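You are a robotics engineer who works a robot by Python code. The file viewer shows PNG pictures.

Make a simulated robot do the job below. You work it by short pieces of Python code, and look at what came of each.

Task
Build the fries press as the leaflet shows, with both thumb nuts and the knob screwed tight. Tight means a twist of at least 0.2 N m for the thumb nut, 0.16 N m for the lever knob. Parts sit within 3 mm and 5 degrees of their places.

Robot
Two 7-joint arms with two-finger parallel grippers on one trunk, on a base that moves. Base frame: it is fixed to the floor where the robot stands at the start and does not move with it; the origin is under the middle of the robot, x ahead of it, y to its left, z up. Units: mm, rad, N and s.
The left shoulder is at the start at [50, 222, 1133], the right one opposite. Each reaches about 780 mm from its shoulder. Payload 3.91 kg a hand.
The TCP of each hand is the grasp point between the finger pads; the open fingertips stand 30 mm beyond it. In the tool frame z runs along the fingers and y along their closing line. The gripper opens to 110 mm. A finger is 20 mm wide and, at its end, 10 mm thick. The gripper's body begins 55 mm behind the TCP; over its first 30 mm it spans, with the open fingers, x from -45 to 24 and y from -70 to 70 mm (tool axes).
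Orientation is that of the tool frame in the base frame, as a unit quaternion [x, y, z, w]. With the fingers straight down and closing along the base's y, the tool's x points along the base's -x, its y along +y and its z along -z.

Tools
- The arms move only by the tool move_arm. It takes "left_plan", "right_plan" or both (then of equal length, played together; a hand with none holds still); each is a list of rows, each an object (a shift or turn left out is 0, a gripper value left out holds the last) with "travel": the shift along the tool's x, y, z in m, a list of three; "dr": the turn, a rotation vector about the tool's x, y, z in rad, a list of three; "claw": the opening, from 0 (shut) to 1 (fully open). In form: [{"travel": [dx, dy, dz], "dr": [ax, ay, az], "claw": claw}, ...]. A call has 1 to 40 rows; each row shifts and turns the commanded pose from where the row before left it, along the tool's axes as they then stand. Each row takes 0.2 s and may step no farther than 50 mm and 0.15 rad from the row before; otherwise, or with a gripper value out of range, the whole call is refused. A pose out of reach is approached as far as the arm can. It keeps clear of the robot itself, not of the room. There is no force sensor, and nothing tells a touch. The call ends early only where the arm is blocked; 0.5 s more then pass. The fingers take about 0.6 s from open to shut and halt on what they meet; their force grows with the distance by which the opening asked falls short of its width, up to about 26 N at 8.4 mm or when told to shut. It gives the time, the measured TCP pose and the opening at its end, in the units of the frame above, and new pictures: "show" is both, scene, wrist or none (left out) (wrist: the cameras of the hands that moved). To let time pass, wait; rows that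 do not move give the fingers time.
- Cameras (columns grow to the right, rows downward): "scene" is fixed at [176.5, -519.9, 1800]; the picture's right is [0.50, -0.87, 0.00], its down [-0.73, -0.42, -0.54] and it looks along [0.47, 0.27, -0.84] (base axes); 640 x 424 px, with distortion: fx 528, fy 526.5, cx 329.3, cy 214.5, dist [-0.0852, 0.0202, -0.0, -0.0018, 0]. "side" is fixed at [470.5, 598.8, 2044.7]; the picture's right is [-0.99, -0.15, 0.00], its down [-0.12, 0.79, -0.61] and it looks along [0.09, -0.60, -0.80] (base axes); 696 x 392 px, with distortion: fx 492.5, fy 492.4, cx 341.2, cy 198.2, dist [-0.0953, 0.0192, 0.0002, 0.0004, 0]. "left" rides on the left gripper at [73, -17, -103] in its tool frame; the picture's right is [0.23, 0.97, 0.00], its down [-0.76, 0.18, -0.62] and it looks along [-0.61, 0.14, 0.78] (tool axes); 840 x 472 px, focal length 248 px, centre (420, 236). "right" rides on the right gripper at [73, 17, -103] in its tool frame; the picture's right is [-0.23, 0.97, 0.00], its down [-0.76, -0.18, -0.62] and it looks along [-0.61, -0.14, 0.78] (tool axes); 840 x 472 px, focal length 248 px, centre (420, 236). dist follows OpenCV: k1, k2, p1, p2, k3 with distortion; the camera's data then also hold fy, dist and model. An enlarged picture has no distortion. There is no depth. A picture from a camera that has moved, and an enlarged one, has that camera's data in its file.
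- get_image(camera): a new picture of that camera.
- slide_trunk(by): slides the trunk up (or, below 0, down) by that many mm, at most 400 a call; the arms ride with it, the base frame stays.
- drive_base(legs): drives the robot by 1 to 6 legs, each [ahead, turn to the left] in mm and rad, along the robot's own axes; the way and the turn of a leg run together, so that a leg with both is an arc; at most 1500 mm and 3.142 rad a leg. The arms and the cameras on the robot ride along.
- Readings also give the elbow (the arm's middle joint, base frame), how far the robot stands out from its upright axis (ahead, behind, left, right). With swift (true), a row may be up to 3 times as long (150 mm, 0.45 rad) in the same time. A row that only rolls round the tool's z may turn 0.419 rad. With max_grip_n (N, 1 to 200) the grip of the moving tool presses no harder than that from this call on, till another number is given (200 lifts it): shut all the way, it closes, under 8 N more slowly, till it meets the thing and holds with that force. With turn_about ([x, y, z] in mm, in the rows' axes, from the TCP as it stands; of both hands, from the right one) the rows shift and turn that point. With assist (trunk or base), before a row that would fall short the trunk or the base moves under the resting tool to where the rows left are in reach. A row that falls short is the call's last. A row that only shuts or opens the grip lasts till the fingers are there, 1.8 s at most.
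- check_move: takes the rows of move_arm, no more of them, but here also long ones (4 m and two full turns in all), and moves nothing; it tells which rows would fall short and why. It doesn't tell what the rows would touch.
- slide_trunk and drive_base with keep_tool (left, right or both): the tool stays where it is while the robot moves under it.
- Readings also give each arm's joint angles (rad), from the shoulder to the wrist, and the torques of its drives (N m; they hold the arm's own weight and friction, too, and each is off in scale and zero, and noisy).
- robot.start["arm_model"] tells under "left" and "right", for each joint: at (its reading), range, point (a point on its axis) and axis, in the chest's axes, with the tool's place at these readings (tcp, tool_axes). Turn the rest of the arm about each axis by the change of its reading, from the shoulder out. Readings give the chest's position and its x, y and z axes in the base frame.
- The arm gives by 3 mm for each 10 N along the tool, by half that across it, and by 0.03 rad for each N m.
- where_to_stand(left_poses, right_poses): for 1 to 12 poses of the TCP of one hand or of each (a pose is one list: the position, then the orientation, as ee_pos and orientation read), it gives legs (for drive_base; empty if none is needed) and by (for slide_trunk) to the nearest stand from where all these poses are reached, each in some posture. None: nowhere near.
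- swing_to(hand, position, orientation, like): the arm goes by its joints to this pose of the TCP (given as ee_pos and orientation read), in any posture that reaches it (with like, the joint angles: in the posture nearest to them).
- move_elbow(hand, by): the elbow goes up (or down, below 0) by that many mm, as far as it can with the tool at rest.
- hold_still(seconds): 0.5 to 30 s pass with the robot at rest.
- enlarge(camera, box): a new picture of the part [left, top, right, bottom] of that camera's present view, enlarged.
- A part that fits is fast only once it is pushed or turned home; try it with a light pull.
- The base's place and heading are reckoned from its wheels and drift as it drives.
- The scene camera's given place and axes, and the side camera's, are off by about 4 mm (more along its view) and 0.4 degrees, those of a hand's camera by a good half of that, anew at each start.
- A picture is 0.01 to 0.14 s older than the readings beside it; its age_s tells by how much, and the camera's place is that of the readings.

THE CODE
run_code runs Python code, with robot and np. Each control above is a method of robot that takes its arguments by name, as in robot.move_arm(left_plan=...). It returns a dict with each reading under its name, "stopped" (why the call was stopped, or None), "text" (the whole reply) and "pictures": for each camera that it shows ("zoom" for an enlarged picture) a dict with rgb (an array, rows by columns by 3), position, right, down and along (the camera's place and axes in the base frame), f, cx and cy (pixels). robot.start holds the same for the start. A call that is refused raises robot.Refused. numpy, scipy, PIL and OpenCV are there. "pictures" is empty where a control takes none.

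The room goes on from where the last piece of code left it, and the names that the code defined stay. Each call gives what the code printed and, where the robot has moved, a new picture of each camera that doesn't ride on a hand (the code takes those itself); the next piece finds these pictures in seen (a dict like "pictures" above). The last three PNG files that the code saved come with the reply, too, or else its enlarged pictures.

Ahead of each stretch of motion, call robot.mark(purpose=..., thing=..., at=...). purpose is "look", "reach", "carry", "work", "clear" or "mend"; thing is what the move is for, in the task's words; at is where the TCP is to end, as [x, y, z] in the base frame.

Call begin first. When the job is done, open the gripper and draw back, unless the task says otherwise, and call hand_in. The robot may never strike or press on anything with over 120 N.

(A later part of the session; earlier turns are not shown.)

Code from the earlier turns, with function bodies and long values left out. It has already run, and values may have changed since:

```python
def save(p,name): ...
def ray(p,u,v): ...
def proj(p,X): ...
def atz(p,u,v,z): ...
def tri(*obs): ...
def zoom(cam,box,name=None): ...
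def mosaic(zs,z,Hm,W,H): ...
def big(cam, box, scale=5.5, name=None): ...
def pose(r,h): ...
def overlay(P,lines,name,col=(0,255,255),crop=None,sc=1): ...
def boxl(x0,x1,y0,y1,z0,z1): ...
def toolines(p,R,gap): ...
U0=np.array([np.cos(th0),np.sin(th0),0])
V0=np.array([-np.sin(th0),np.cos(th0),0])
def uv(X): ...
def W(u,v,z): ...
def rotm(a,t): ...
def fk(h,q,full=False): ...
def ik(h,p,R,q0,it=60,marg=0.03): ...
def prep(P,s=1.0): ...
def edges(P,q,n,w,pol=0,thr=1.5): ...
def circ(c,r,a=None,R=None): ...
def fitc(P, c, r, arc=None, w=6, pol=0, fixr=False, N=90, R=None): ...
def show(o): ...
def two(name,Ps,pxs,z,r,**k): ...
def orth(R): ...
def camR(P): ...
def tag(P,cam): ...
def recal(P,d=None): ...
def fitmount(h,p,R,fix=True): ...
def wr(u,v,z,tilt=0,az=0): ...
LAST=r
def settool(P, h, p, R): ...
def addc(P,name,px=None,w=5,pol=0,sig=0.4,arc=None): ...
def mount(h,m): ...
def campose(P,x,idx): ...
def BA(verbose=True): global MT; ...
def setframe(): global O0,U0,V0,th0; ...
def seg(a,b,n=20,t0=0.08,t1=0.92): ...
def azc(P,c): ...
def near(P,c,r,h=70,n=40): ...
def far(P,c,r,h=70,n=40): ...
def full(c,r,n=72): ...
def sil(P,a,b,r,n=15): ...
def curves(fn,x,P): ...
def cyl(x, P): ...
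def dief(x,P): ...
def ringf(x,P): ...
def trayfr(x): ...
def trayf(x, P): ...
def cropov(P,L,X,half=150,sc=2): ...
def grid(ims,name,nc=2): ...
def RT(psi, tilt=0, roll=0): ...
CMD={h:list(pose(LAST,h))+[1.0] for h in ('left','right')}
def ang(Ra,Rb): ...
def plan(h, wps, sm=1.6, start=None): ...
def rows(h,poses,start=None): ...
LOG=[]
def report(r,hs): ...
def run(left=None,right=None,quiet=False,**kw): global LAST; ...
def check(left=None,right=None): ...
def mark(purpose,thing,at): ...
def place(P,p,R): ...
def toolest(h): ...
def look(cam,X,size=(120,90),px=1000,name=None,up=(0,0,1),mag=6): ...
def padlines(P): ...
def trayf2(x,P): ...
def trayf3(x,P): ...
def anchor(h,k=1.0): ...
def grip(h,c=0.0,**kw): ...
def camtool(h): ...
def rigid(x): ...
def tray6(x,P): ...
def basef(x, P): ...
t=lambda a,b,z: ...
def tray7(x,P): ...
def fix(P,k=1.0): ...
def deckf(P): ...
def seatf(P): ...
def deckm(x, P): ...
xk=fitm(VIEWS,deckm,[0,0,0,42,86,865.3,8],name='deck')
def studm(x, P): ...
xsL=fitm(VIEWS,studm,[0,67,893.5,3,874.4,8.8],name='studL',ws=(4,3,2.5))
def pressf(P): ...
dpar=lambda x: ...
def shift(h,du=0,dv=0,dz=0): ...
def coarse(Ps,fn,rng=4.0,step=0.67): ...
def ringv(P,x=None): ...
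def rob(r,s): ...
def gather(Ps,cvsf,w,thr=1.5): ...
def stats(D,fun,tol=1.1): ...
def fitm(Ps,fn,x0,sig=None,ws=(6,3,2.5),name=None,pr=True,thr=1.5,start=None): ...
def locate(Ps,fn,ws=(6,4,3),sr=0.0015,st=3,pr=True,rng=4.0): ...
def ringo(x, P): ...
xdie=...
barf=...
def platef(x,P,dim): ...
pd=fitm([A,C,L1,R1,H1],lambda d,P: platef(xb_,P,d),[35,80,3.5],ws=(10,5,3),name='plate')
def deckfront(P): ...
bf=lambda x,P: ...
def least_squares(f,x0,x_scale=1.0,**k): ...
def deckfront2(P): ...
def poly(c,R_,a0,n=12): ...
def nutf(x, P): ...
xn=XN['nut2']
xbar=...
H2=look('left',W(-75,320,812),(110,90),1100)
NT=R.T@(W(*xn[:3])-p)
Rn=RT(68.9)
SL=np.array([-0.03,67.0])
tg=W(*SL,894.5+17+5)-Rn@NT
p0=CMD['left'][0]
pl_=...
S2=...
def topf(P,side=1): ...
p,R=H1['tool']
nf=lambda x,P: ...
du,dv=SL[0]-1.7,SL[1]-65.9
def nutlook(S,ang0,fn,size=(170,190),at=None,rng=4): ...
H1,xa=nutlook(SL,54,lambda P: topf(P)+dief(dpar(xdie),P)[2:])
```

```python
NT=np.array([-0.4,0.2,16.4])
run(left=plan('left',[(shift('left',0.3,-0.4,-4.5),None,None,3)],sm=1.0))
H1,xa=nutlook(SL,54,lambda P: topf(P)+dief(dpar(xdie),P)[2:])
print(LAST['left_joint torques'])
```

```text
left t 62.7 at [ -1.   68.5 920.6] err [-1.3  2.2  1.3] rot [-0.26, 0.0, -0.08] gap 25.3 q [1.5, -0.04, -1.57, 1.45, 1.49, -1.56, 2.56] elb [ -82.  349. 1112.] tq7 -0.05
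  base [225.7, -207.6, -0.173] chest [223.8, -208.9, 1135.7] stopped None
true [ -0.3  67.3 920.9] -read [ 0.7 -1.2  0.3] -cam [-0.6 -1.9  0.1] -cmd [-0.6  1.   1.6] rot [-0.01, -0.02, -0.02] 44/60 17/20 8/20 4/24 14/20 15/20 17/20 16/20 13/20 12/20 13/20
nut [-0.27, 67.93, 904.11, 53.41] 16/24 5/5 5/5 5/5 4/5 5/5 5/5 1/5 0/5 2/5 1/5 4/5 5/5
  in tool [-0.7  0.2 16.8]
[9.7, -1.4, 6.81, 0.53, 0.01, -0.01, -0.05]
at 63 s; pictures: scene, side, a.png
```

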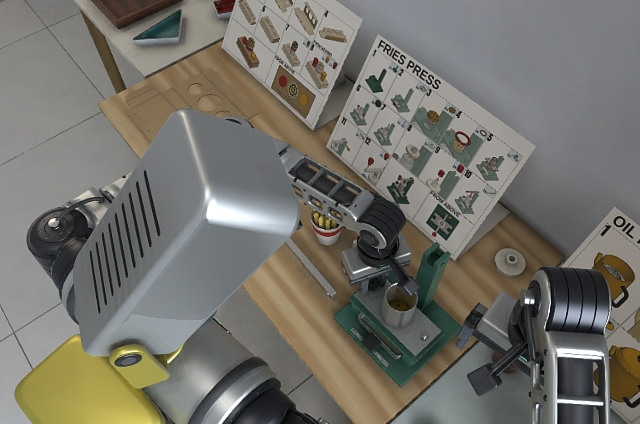

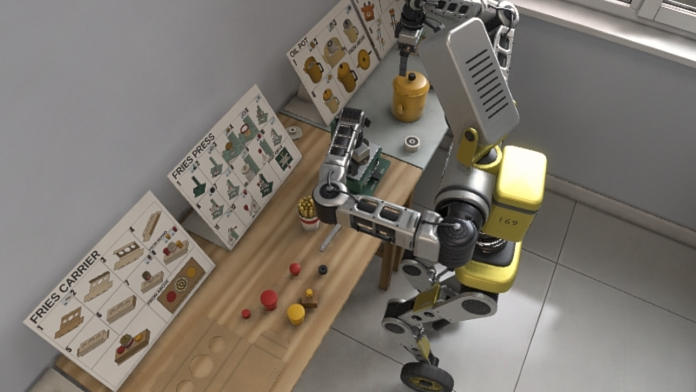

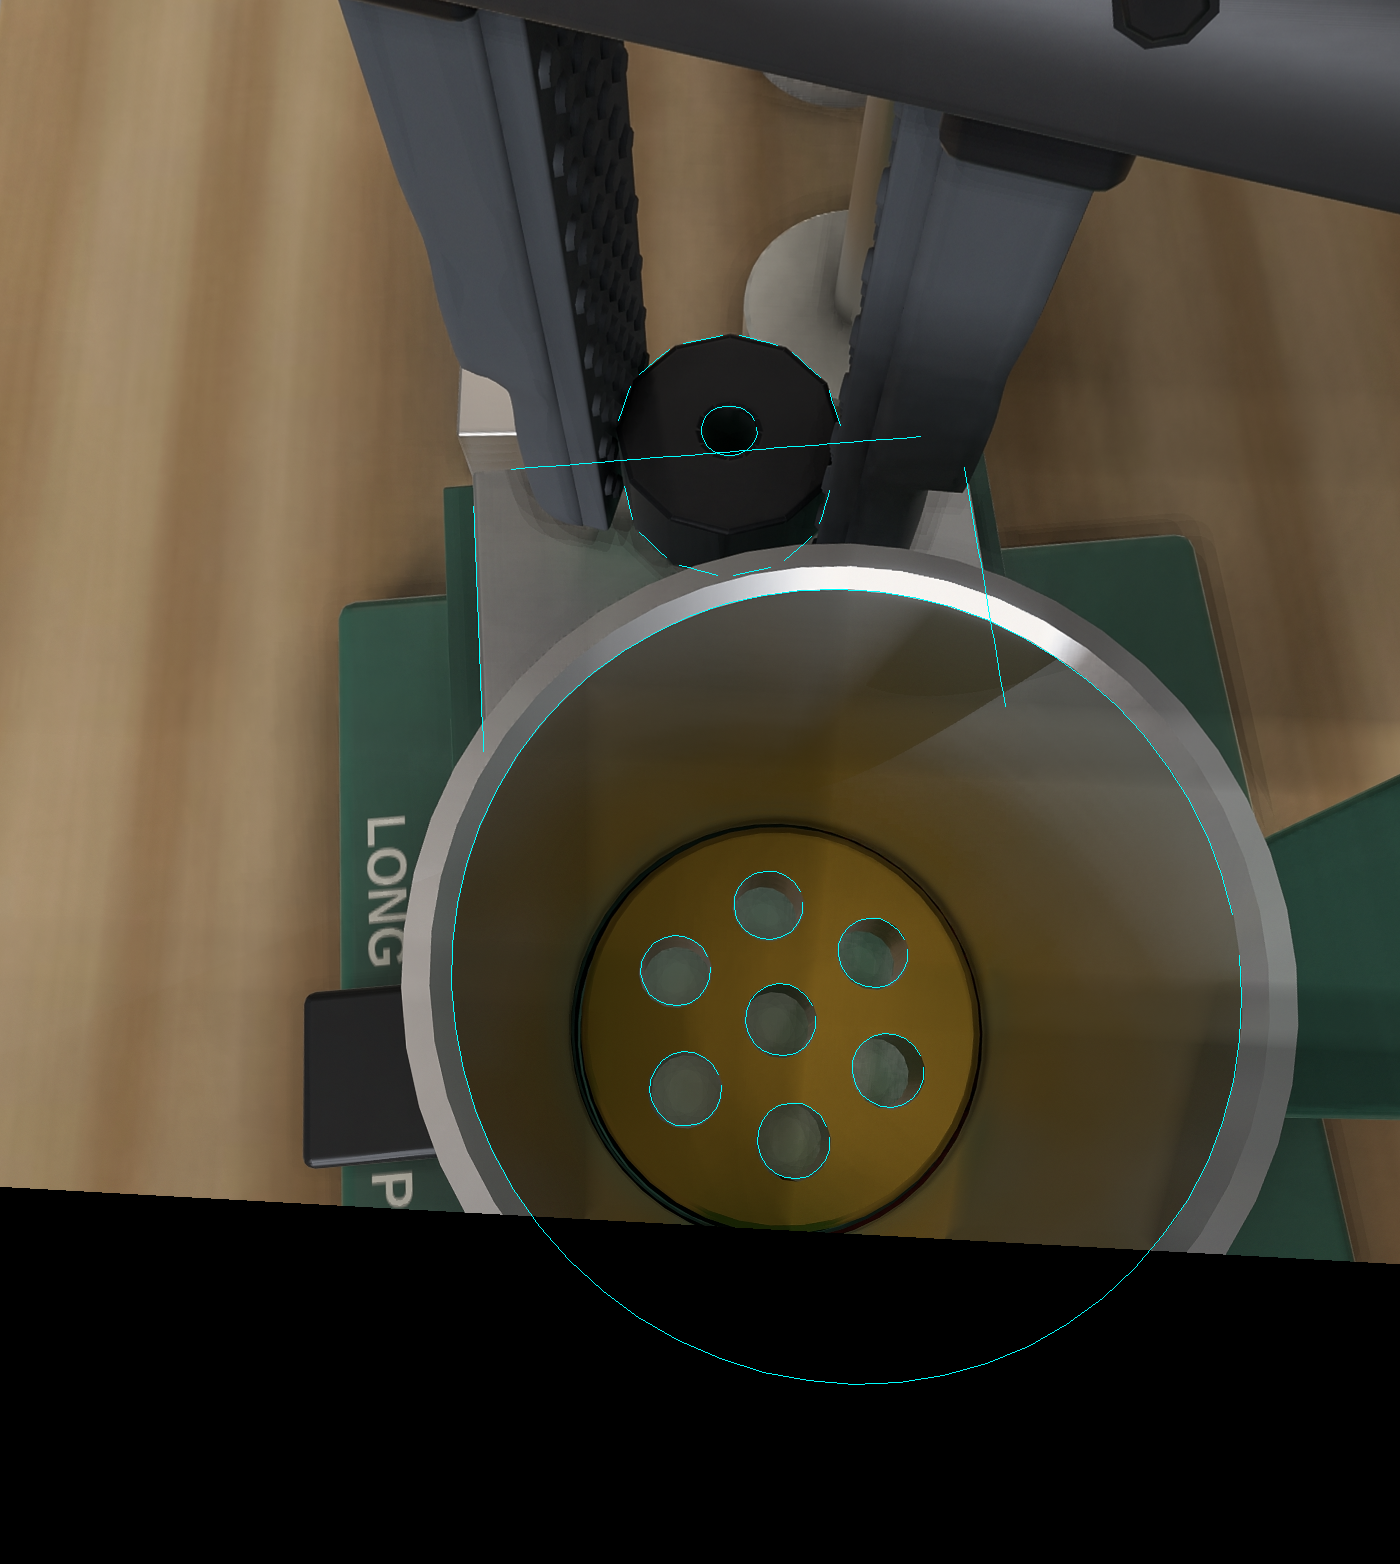

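```python
def force(h,r,ref):
    # vertical force and twist on the tool, from the torque change against a free reading
    q=np.array(r[h+'_joint angles']); p,R,pts,axs=fk(h,q,True); J=np.cross(axs,p-pts)/1000
    d=np.array(r[h+'_joint torques'])-np.array(ref[h+'_joint torques']); w=np.array([1,1,1,1,3,3,3.])
    return np.linalg.lstsq(J*w[:,None],-d*w,rcond=None)[0]
FREE=LOG[-2][0]
print(force('left',LAST,FREE))
run(left=plan('left',[(shift('left',0.1,-0.2,-4.0),None,None,3)],sm=1.0))
H1,xa=nutlook(SL,54,lambda P: topf(P)+dief(dpar(xdie),P)[2:])
print(LAST['left_joint torques'],force('left',LAST,FREE))
```

```text
[-0.4  0.9  0.6]
left t 63.5 at [ -0.5  67.2 916.9] err [-0.9  1.1  1.6] rot [-0.15, 0.05, -0.08] gap 25.4 q [1.49, -0.04, -1.57, 1.44, 1.49, -1.56, 2.56] elb [ -80.  344. 1107.] tq7 -0.11
  base [225.7, -207.6, -0.173] chest [223.8, -208.8, 1135.8] stopped None
true [  0.   66.6 917.1] -read [ 0.5 -0.6  0.2] -cam [-0.8 -2.1  1.7] -cmd [-0.4  0.5  1.7] rot [-0.01, -0.03, -0.03] 44/60 16/20 5/20 3/24 16/20 17/20 18/20 18/20 14/20 12/20 13/20
nut [0.03, 67.42, 900.01, 53.78] 15/24 5/5 5/5 5/5 5/5 2/5 2/5 0/5 0/5 1/5 0/5 4/5 5/5
  in tool [-0.8  0.3 17.1]
[9.14, -1.47, 7.16, 0.84, 0.1, 0.07, -0.11] [0.1 1.4 1. ]
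at 63 s; pictures: scene, side, a.png
```

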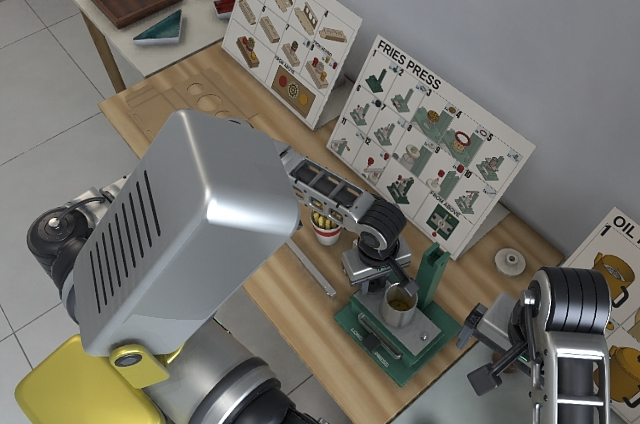

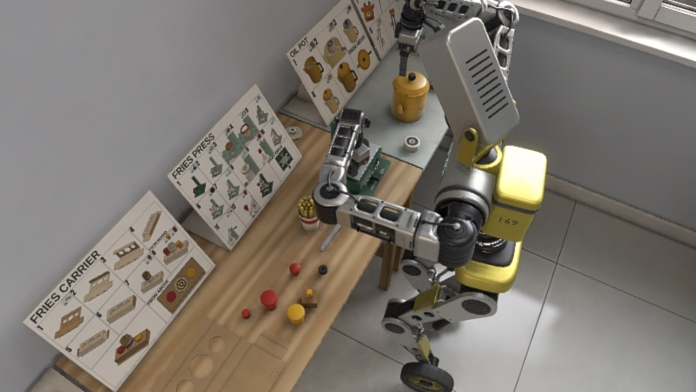

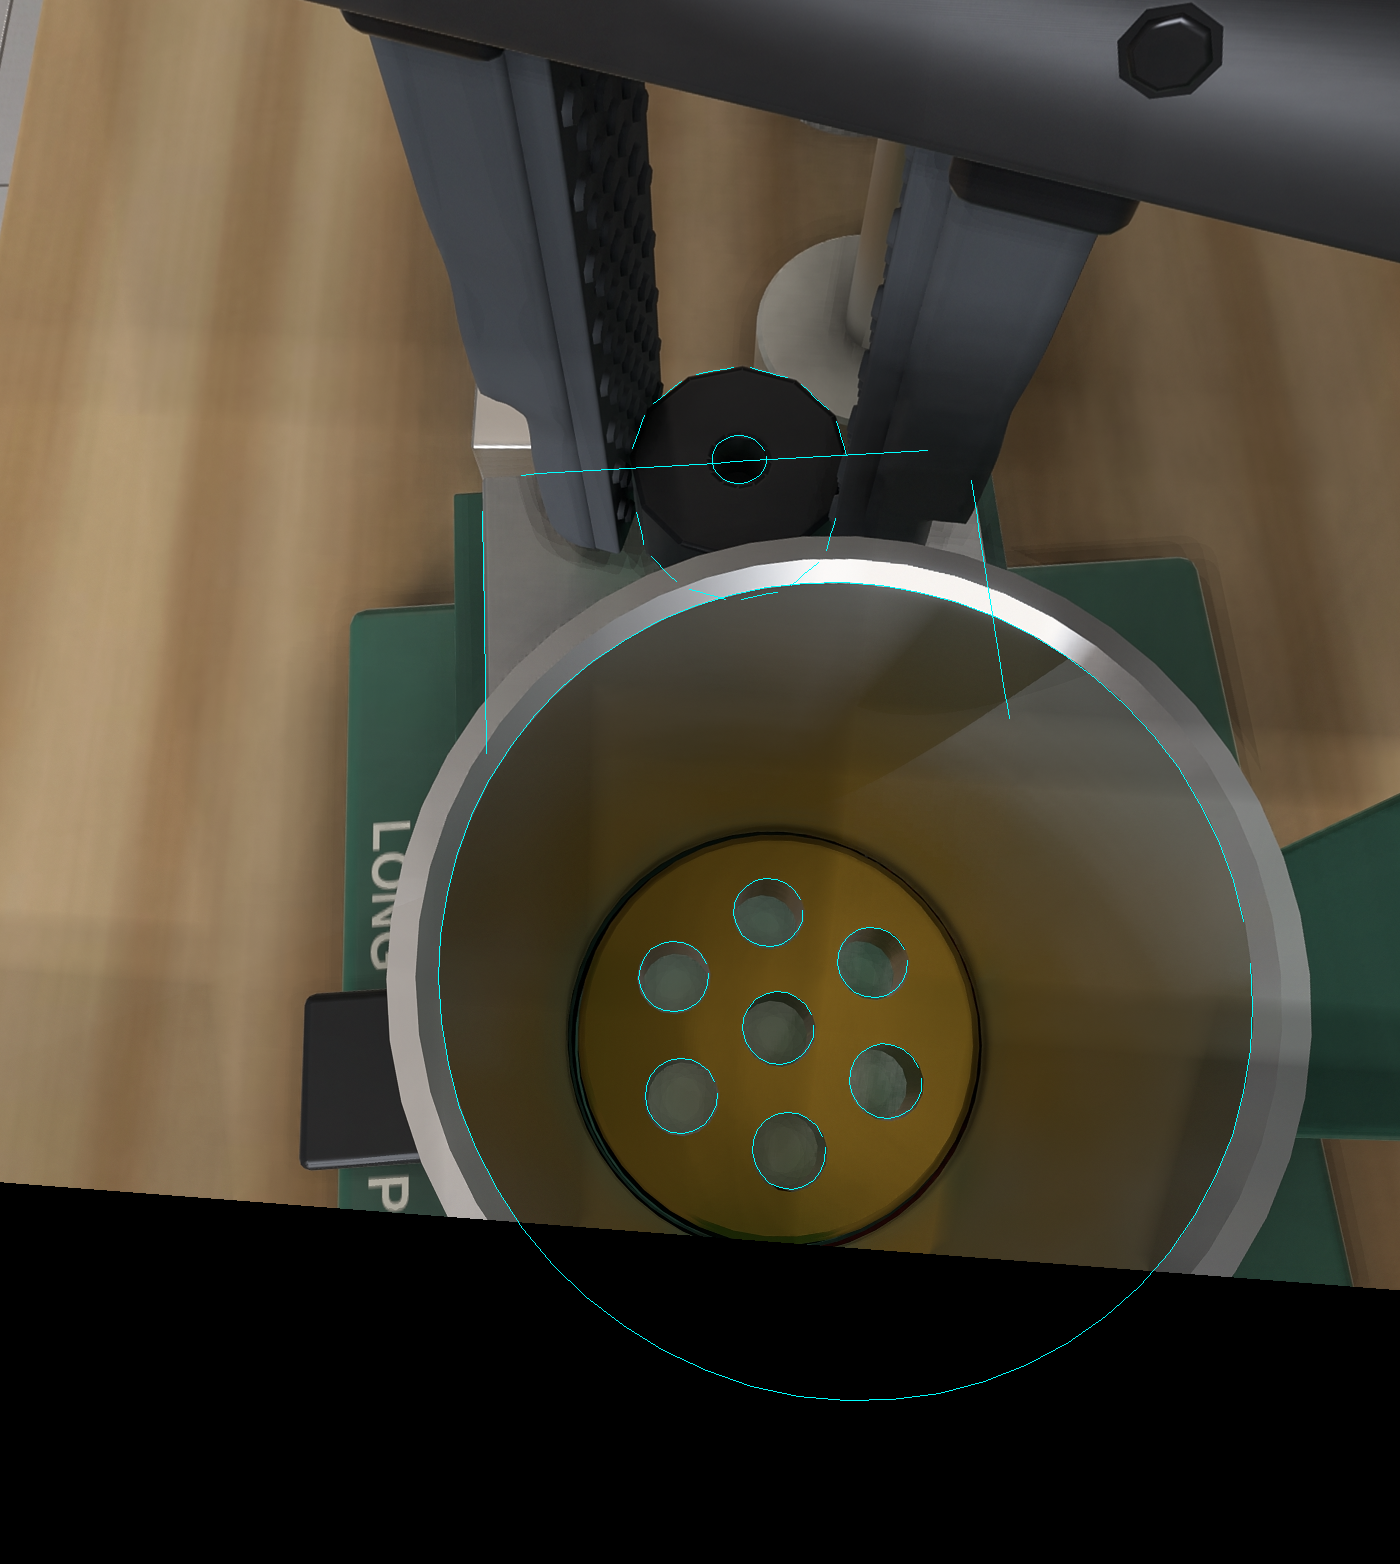

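```python
run(left=plan('left',[(shift('left',0,0,-3.5),None,None,3)],sm=1.0))
H1,xa=nutlook(SL,54,lambda P: topf(P)+dief(dpar(xdie),P)[2:])
print(LAST['left_joint torques'],force('left',LAST,FREE))
S2=look('scene',W(0,67,890),(110,100),800)
p,R=H1['tool']; overlay(S2,nf([*SL,p[2]-16.8,54],S2),'b.png')
```

```text
left t 64.2 at [ -0.5  67.2 916.9] err [-0.9  1.1  5.1] rot [-0.15, 0.05, -0.08] gap 25.3 q [1.49, -0.04, -1.57, 1.44, 1.49, -1.56, 2.55] elb [ -80.  344. 1107.] tq7 -0.12
  base [225.8, -207.6, -0.173] chest [223.4, -208.6, 1135.9] stopped None
true [  0.   66.6 917.1] -read [ 0.5 -0.6  0.2] -cam [-1.  -2.   1.8] -cmd [-0.4  0.5  5.2] rot [-0.0, -0.03, -0.03] 44/60 16/20 5/20 3/24 16/20 17/20 18/20 17/20 13/20 12/20 13/20
nut [0.01, 67.24, 900.22, 53.79] 16/24 5/5 5/5 5/5 5/5 4/5 2/5 0/5 0/5 0/5 0/5 5/5 5/5
  in tool [-0.6  0.3 16.8]
[7.23, -1.7, 4.22, 0.55, -0.02, 0.45, -0.12] [-0.9  3.   9.2]
at 64 s; pictures: scene, side, a.png, b.png
```

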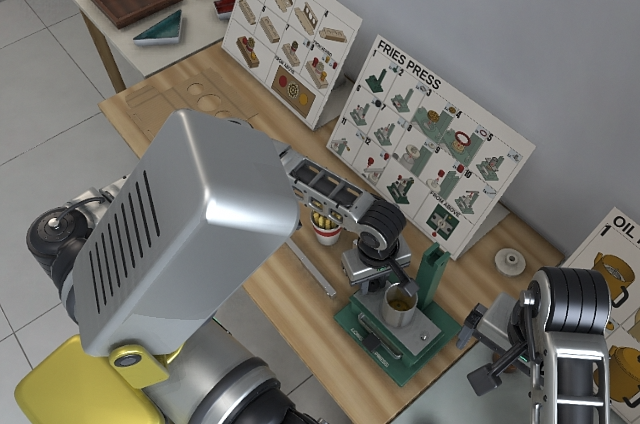

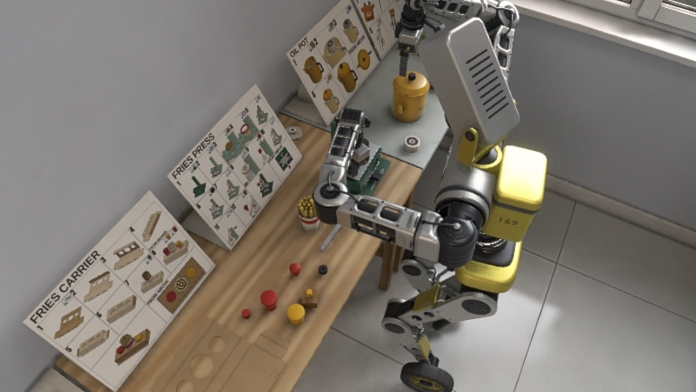

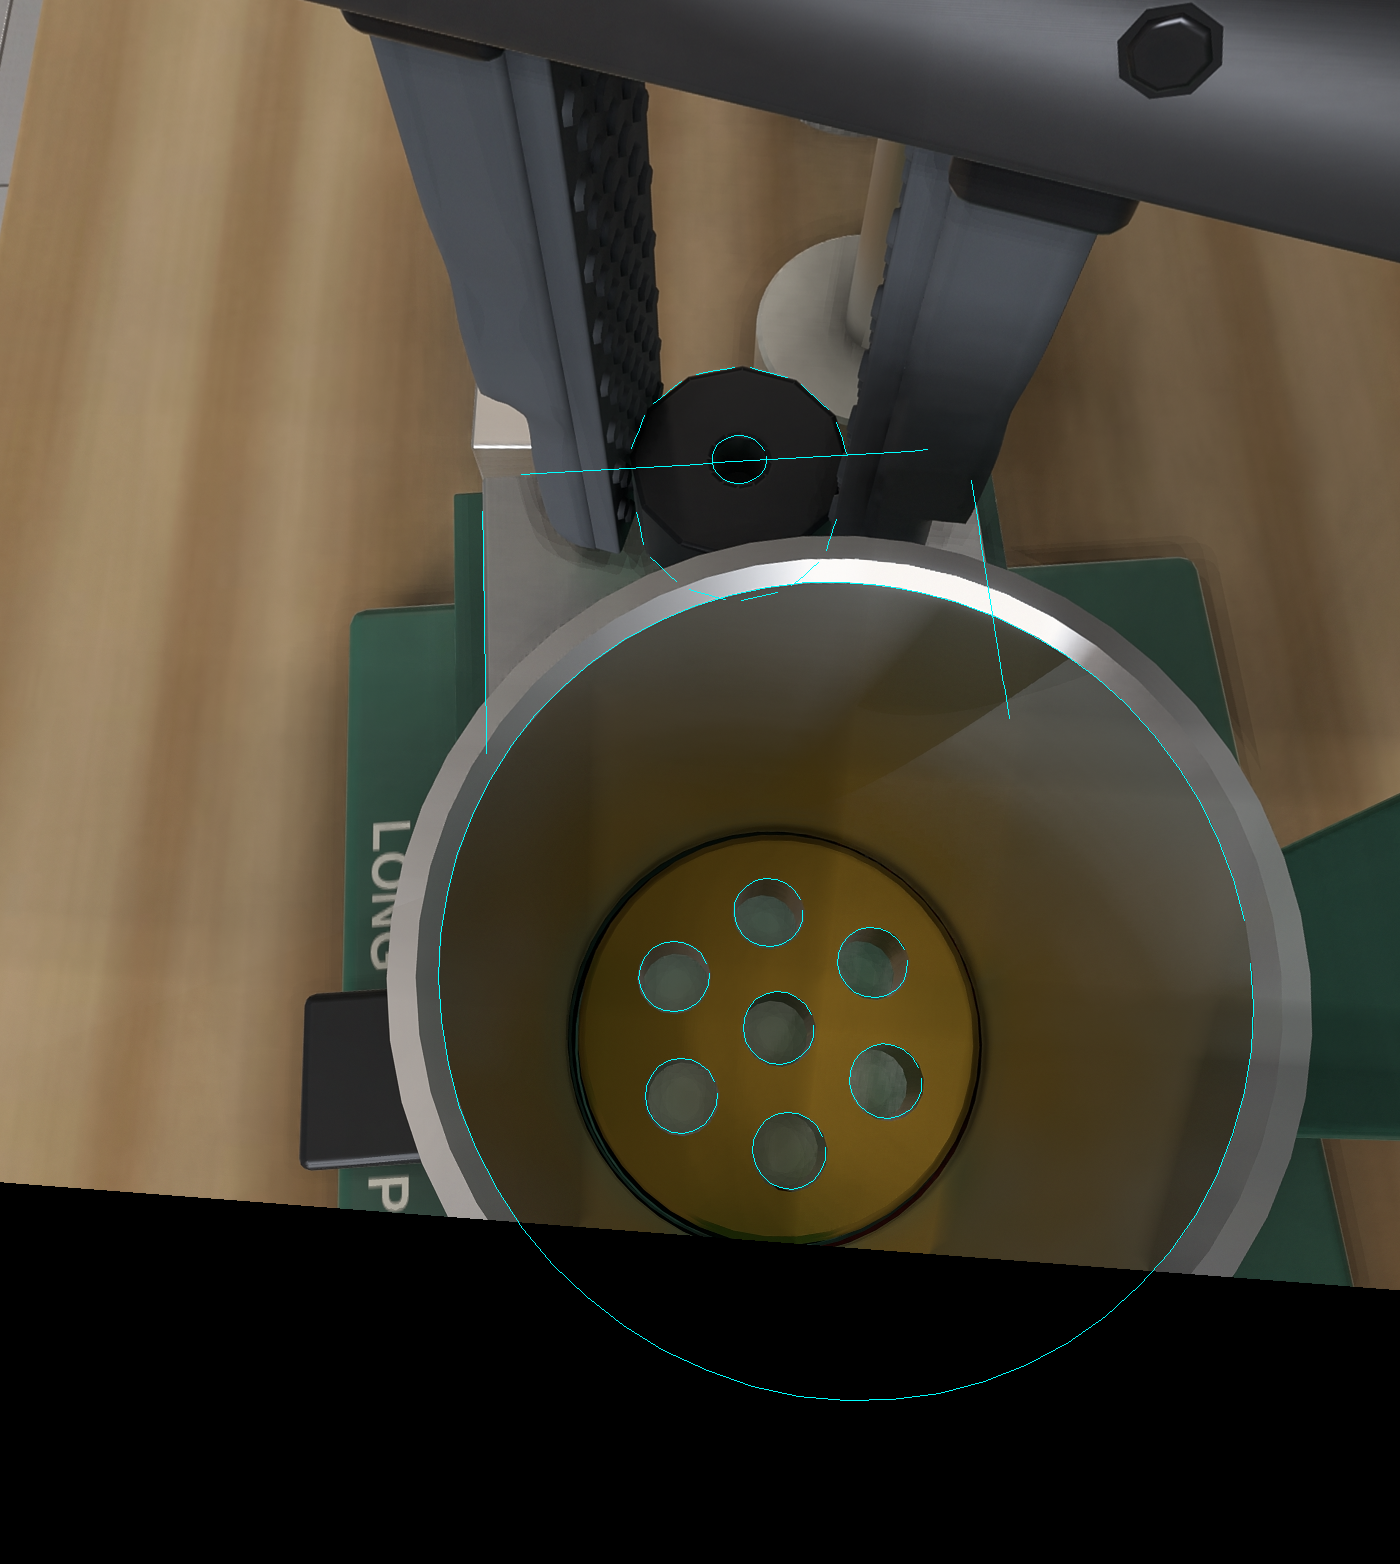

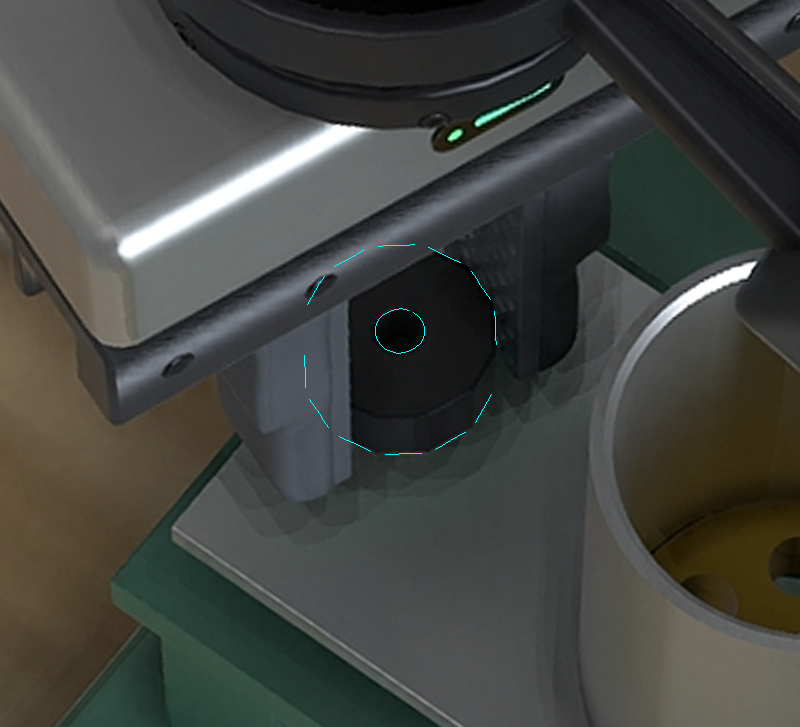

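```python
def spin(h,deg,about=None,mx=0.41,claw=None,quiet=False,ease=True):
    global LAST
    a=np.radians(deg); n=int(np.ceil(abs(a)/mx+(0.9 if ease and abs(a)>0.8 else 0))); w=np.ones(n)
    if ease and abs(a)>0.8: w[0]=w[-1]=0.55
    w=w/w.sum()*a; p,R,c=CMD[h]; c=c if claw is None else claw
    rr=[{'dr':[0,0,float(x)],'claw':float(c)} for x in w]; kw={}
    ab=np.zeros(3) if about is None else np.array(about,float)
    if about is not None: kw['turn_about']=[float(v) for v in ab]
    r=robot.move_arm(**{h+'_plan':rr},**kw); LAST=r
    R2=R@rotm([0,0,1],a); CMD[h]=[p+R@ab-R2@ab,R2,c]; LOG.append((r,{k:list(CMD[k]) for k in CMD}))
    if r['stopped']: print(r['text']); raise RuntimeError('stopped')
    if not quiet: report(r,[h])
    return r
def psi(R): f=-R[:,0]; return np.degrees(np.arctan2(f@V0,f@U0))
print(robot.check_move(left_plan=[{'dr':[0,0,0.4]}]*11+[{'dr':[0,0,0.31]}])['text'])
mark('work','thumb nut',W(*SL,913.5))
spin('left',120,about=[-0.6,0.1,0]); print(psi(CMD['left'][1]),force('left',LAST,FREE))
def leftf(P): return [barf(xbar,P)[2],barf(xbar,P)[1]]+platef(xbar,P,pd)[:2]+deckm(xk,P)[0:3:2]
H1,xa=nutlook(SL,54-120,leftf,(190,150),W(-5,45,885))
```

```text
every row is in reach
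left t 66.1 at [  0.6  67.7 916. ] err [0.5 0.6 4.2] rot [-0.06, -0.09, 0.25] gap 25.3 q [1.52, -0.04, -1.6, 1.44, 1.52, -1.53, 0.47] elb [ -81.  343. 1117.] tq7 -0.11
  base [225.8, -207.6, -0.173] chest [223.9, -209.1, 1135.5] stopped None
-51.099999999999994 [ 4.6 -6.6  6.2]
true [ -0.3  66.9 914.9] -read [-0.8 -0.8 -1.1] -cam [-1.1 -2.  -1.8] -cmd [-0.4 -0.2  3. ] rot [-0.01, -0.01, 0.04] 3/60 0/30 35/40 11/20 34/40 25/25
nut [0.29, 66.68, 898.25, -66.27] 13/24 5/5 5/5 5/5 3/5 5/5 5/5 4/5 3/5 5/5 2/5 5/5 5/5
  in tool [-0.5  0.3 16.6]
at 66 s; pictures: scene, side, a.png
```

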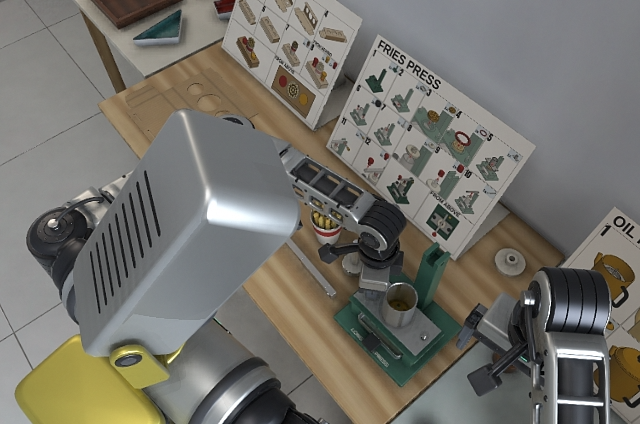

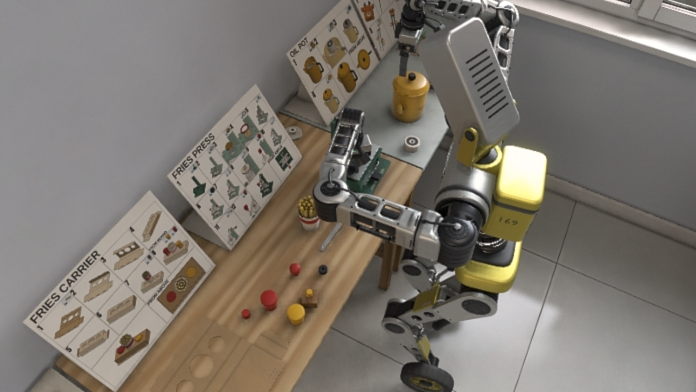

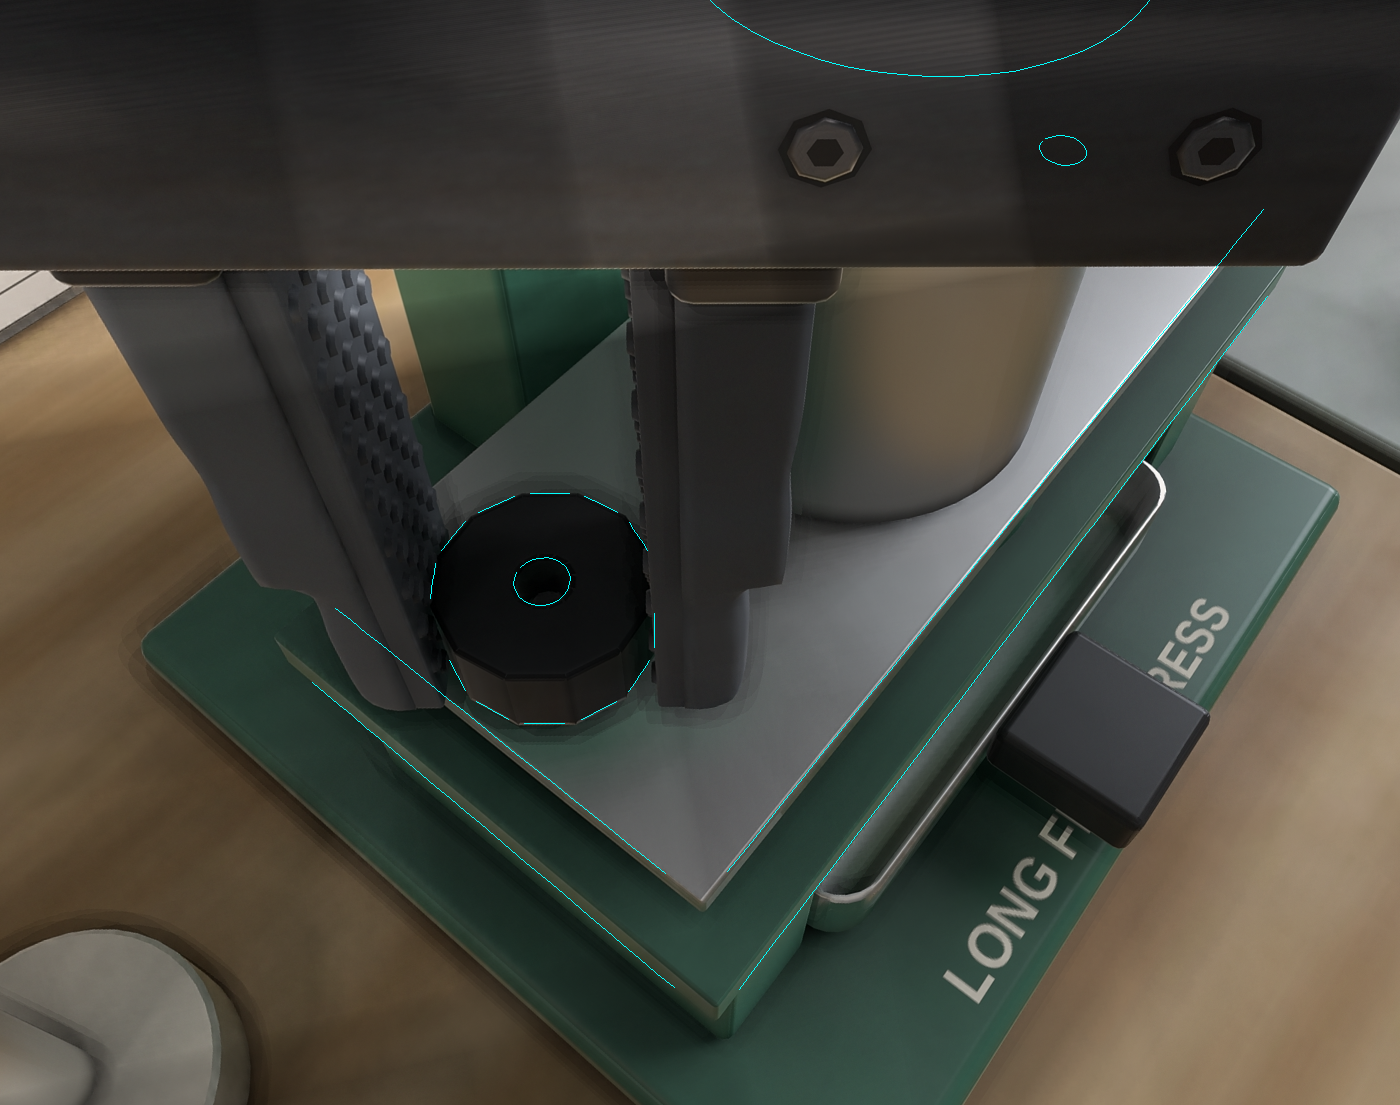

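```python
for k in range(2):
    spin('left',75,about=[-0.6,0.1,0],ease=False); print(psi(CMD['left'][1]),force('left',LAST,FREE))
    if abs(LAST['left_joint torques'][6]+0.08)>0.25: break
def leftb(P):
    t=rigid(xbar); a,b=34.85,80.0
    return [seg(t(-a,b,0),t(a,b,0),24),seg(t(a,20,0),t(a,b,0),24),seg(t(-a,20,0),t(-a,b,0),24),deckm(xk,P)[1],deckm(xk,P)[2],near(P,W(xbar[0],xbar[1],879.6),29,60,30)]
H1,xa=nutlook(SL,54-270,leftb,(190,150),W(5,55,885))
S2=look('scene',W(0,67,890),(110,100),800)
xc=fitm([S2],nf,[*SL,898,54-270],[.1,.1,3,3],name='scene'); overlay(S2,nf(xc,S2),'b.png')
```

```text
left t 67.3 at [  0.   67.7 915.8] err [-0.8  0.5  4. ] rot [-0.14, 0.07, 0.21] gap 25.3 q [1.51, -0.04, -1.61, 1.44, 1.52, -1.52, -0.84] elb [ -80.  347. 1120.] tq7 -0.13
  base [225.7, -207.6, -0.173] chest [224.5, -210.0, 1138.0] stopped None
-126.1 [-1.3 -3.5  5.7]
left t 68.7 at [ -0.4  67.4 915.8] err [-1.5  0.8  4. ] rot [0.08, 0.22, -0.16] gap 25.3 q [1.51, -0.05, -1.61, 1.44, 1.52, -1.52, -2.16] elb [ -81.  344. 1120.] tq7 -0.03
  base [225.7, -207.6, -0.173] chest [224.4, -209.8, 1138.5] stopped None
158.9 [-2.8 -1.7  6.3]
true [  1.   67.6 916.9] -read [1.4 0.3 1.1] -cam [ 1.2 -1.8  0.6] -cmd [-0.2  1.1  5. ] rot [0.01, -0.0, 0.02] 8/24 0/24 13/24 24/40 12/25 18/30
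nut [-0.2, 67.71, 899.58, -216.42] 10/24 5/5 5/5 5/5 5/5 2/5 5/5 5/5 5/5 5/5 2/5 5/5 5/5
  in tool [-1.1  0.3 17.3]
scene [-0.03, 67.01, 899.78, -216.07] 4/24 5/5 4/5 1/5 1/5 1/5 3/5 3/5 2/5 0/5 1/5 3/5 5/5
at 69 s; pictures: scene, side, a.png, b.png
```

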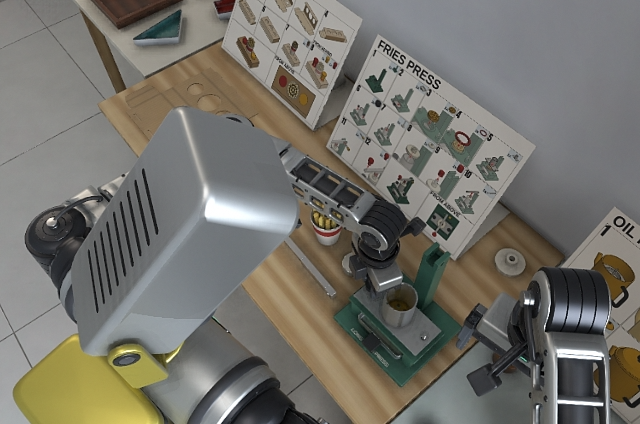

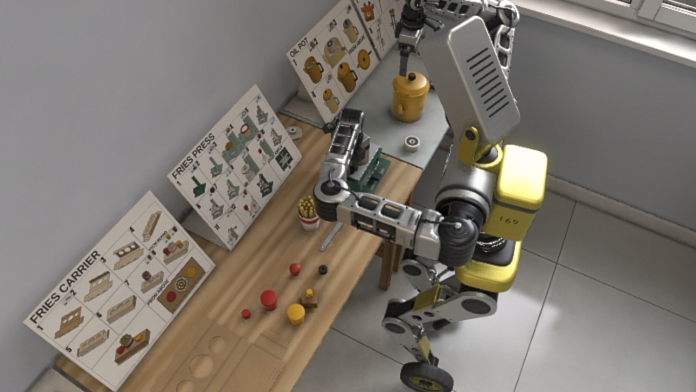

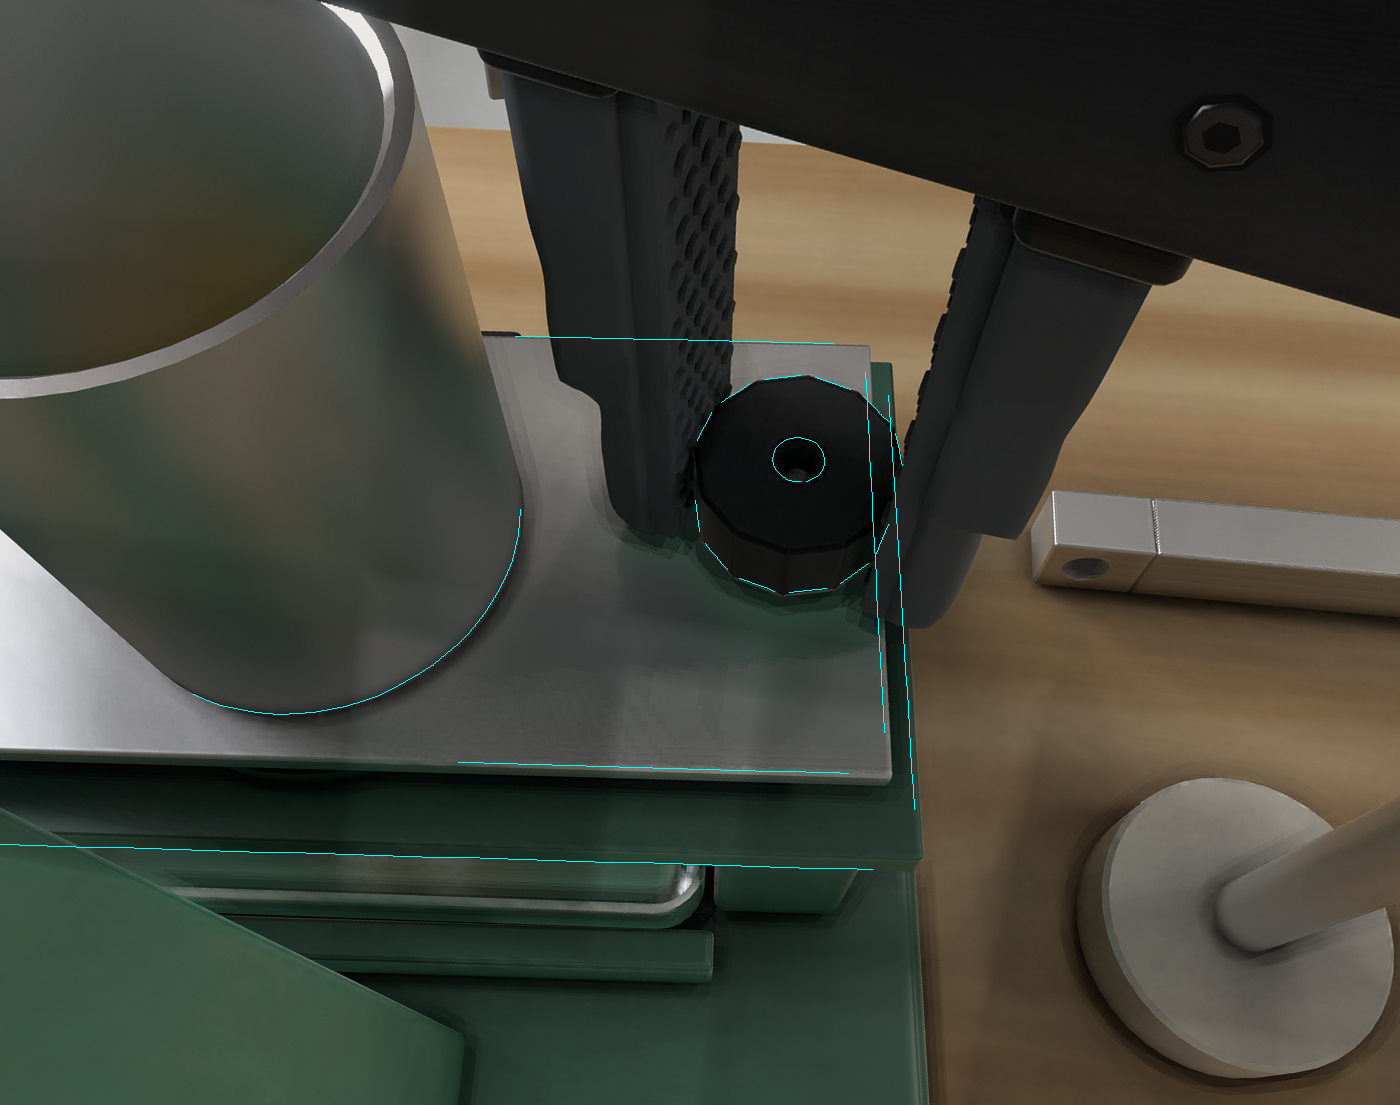

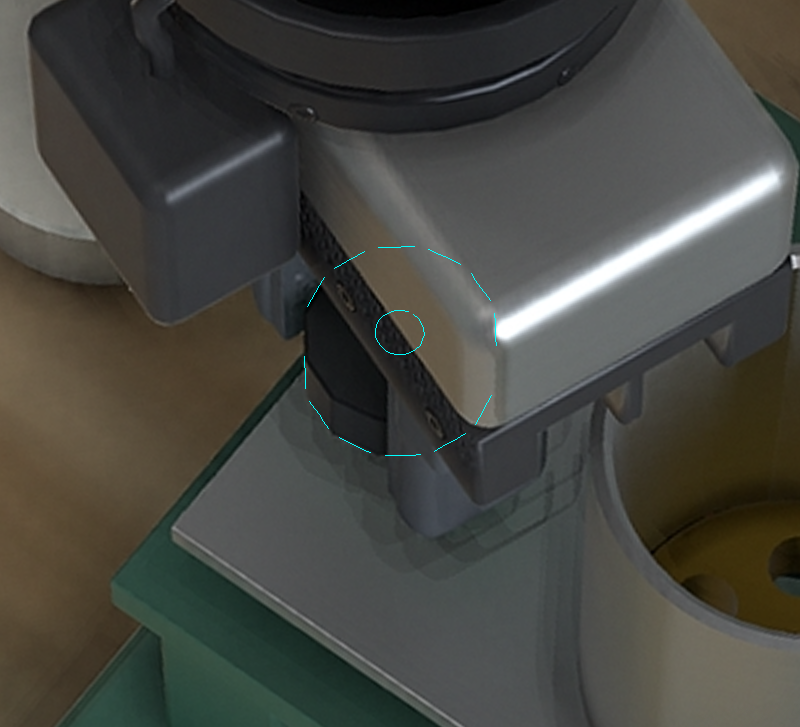

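```python
OPEN=0.30
def step(h,p,claw=None):
    return run(**{h:[(np.array(p,float),CMD[h][1],CMD[h][2] if claw is None else claw)]},quiet=True)
def multi(h,items,**kw):
    # items: ('claw',c), ('to',p), ('spin',deg); one call, rows kept pure
    global LAST
    p,R,c=CMD[h]; rr=[]
    for k,v in items:
        if k=='claw': c=v; rr.append({'claw':float(c)})
        elif k=='to': rr.append({'travel':[float(t) for t in R.T@(np.array(v)-p)/1000]}); p=np.array(v,float)
        else:
            a=np.radians(v); ease=abs(a)>1.6; n=int(np.ceil(abs(a)/0.415+(0.7 if ease else 0))); w=np.ones(n)
            if ease: w[0]=w[-1]=0.65
            rr+=[{'dr':[0,0,float(x)]} for x in w/w.sum()*a]; R=R@rotm([0,0,1],a)
    r=robot.move_arm(**{h+'_plan':rr},**kw); LAST=r; CMD[h]=[p,R,c]; LOG.append((r,{k:list(CMD[k]) for k in CMD}))
    if r['stopped']: print(r['text']); raise RuntimeError('stopped')
    report(r,[h]); return r
multi('left',[('to',W(0.3,66.5,914.8)),('claw',OPEN),('spin',-270)])
FREE=LAST
def gauge():
    H=look('left',W(-8,30,890),(170,190),1400)
    fn=lambda P: topf(P)+dief(dpar(xdie),P)[2:]
    p,R=locate(H,fn)
    top=lambda x,P: [c for i,c in enumerate(nf(x,P)) if i==0 or c[0,2]>x[2]-1]
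    x=fitm([H],top,[*SL,p[2]-17,GA],[.5,.01,3,10],name='nut',ws=(12,6,3,2.5))
    overlay(H,top(x,H)+fn(H),'a.png',crop=[400,200,1100,800]); return H,x
GA=54
H1,xa=gauge()
```

```text
left t 72.3 at [ -0.1  67.8 915.8] err [-0.4  1.3  1. ] rot [-0.05, -0.15, 0.18] gap 33.5 q [1.45, -0.04, -1.53, 1.44, 1.44, -1.6, 2.56] elb [ -81.  342. 1100.] tq7 -0.06
  base [225.7, -207.6, -0.173] chest [224.8, -209.6, 1135.2] stopped None
true [ -0.1  66.8 916.1] -read [-0.  -1.   0.3] -cam [-1.4 -2.3  0.1] -cmd [-0.4  0.3  1.3] rot [0.02, 0.01, 0.01] 44/60 15/20 0/20 4/24 15/20 13/20 13/20 16/20 14/20 11/20 14/20
nut [0.04, 67.0, 899.73, 53.99] 18/24 5/5 5/5 5/5 5/5 5/5 5/5
at 72 s; pictures: scene, side, a.png
```

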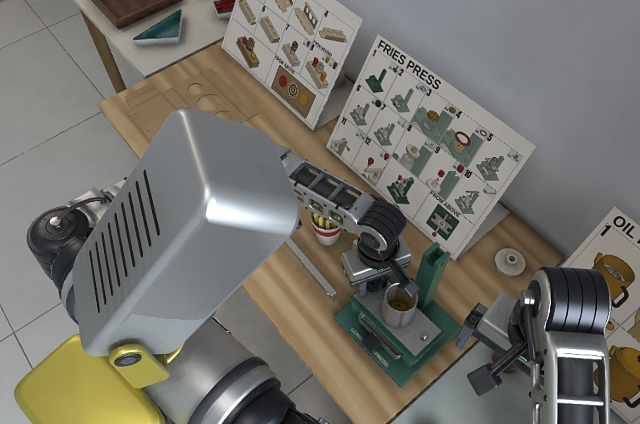

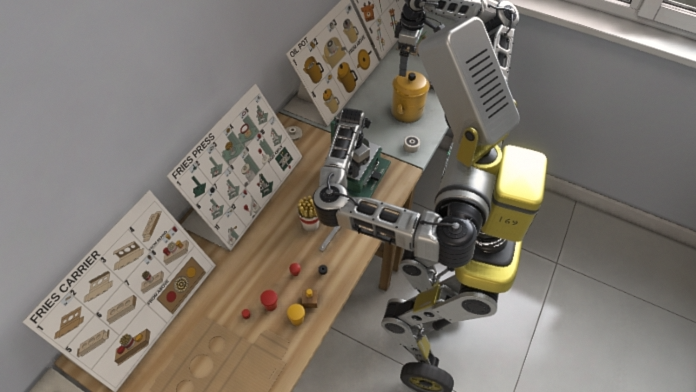

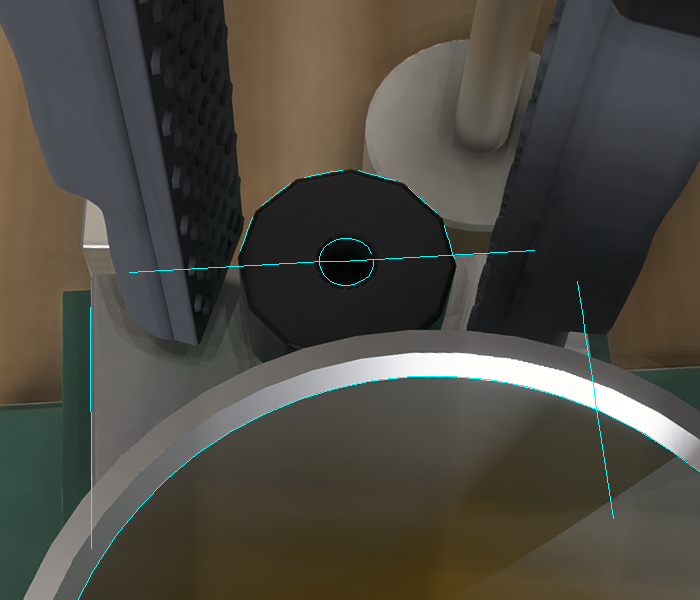

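```python
def tq(h='left'): return LAST[h+'_joint torques'][6]
multi('left',[('claw',0),('spin',270)]); print('tq',tq(),force('left',LAST,FREE))
if abs(tq()+0.08)<0.15:
    multi('left',[('claw',OPEN),('spin',-270)])
    H1,xa=gauge()
```

```text
left t 75.7 at [ -1.3  68.1 916.3] err [-1.6  1.6  1.5] rot [0.08, 0.22, -0.16] gap 25.2 q [1.51, -0.04, -1.62, 1.44, 1.52, -1.52, -2.16] elb [ -82.  345. 1124.] tq7 -0.09
  base [225.7, -207.6, -0.173] chest [224.6, -210.1, 1142.3] stopped None
tq -0.09 [ 1.2 -5.6 -0.6]
left t 79.3 at [  0.3  69.6 915.9] err [-0.   3.1  1.1] rot [0.16, 0.2, 0.18] gap 33.3 q [1.4, -0.04, -1.49, 1.44, 1.4, -1.64, 2.55] elb [ -87.  345. 1089.] tq7 -0.05
  base [225.7, -207.6, -0.173] chest [225.8, -209.7, 1138.1] stopped None
true [ -0.5  67.8 916.2] -read [-0.7 -1.8  0.3] -cam [-0.1 -1.7 -0.1] -cmd [-0.8  1.3  1.4] rot [-0.02, -0.04, -0.04] 44/60 16/20 3/20 3/24 15/20 16/20 19/20 15/20 13/20 12/20 14/20
nut [-0.04, 67.0, 899.04, 53.74] 16/24 5/5 5/5 5/5 5/5 5/5 5/5
at 79 s; pictures: scene, side, a.png
```

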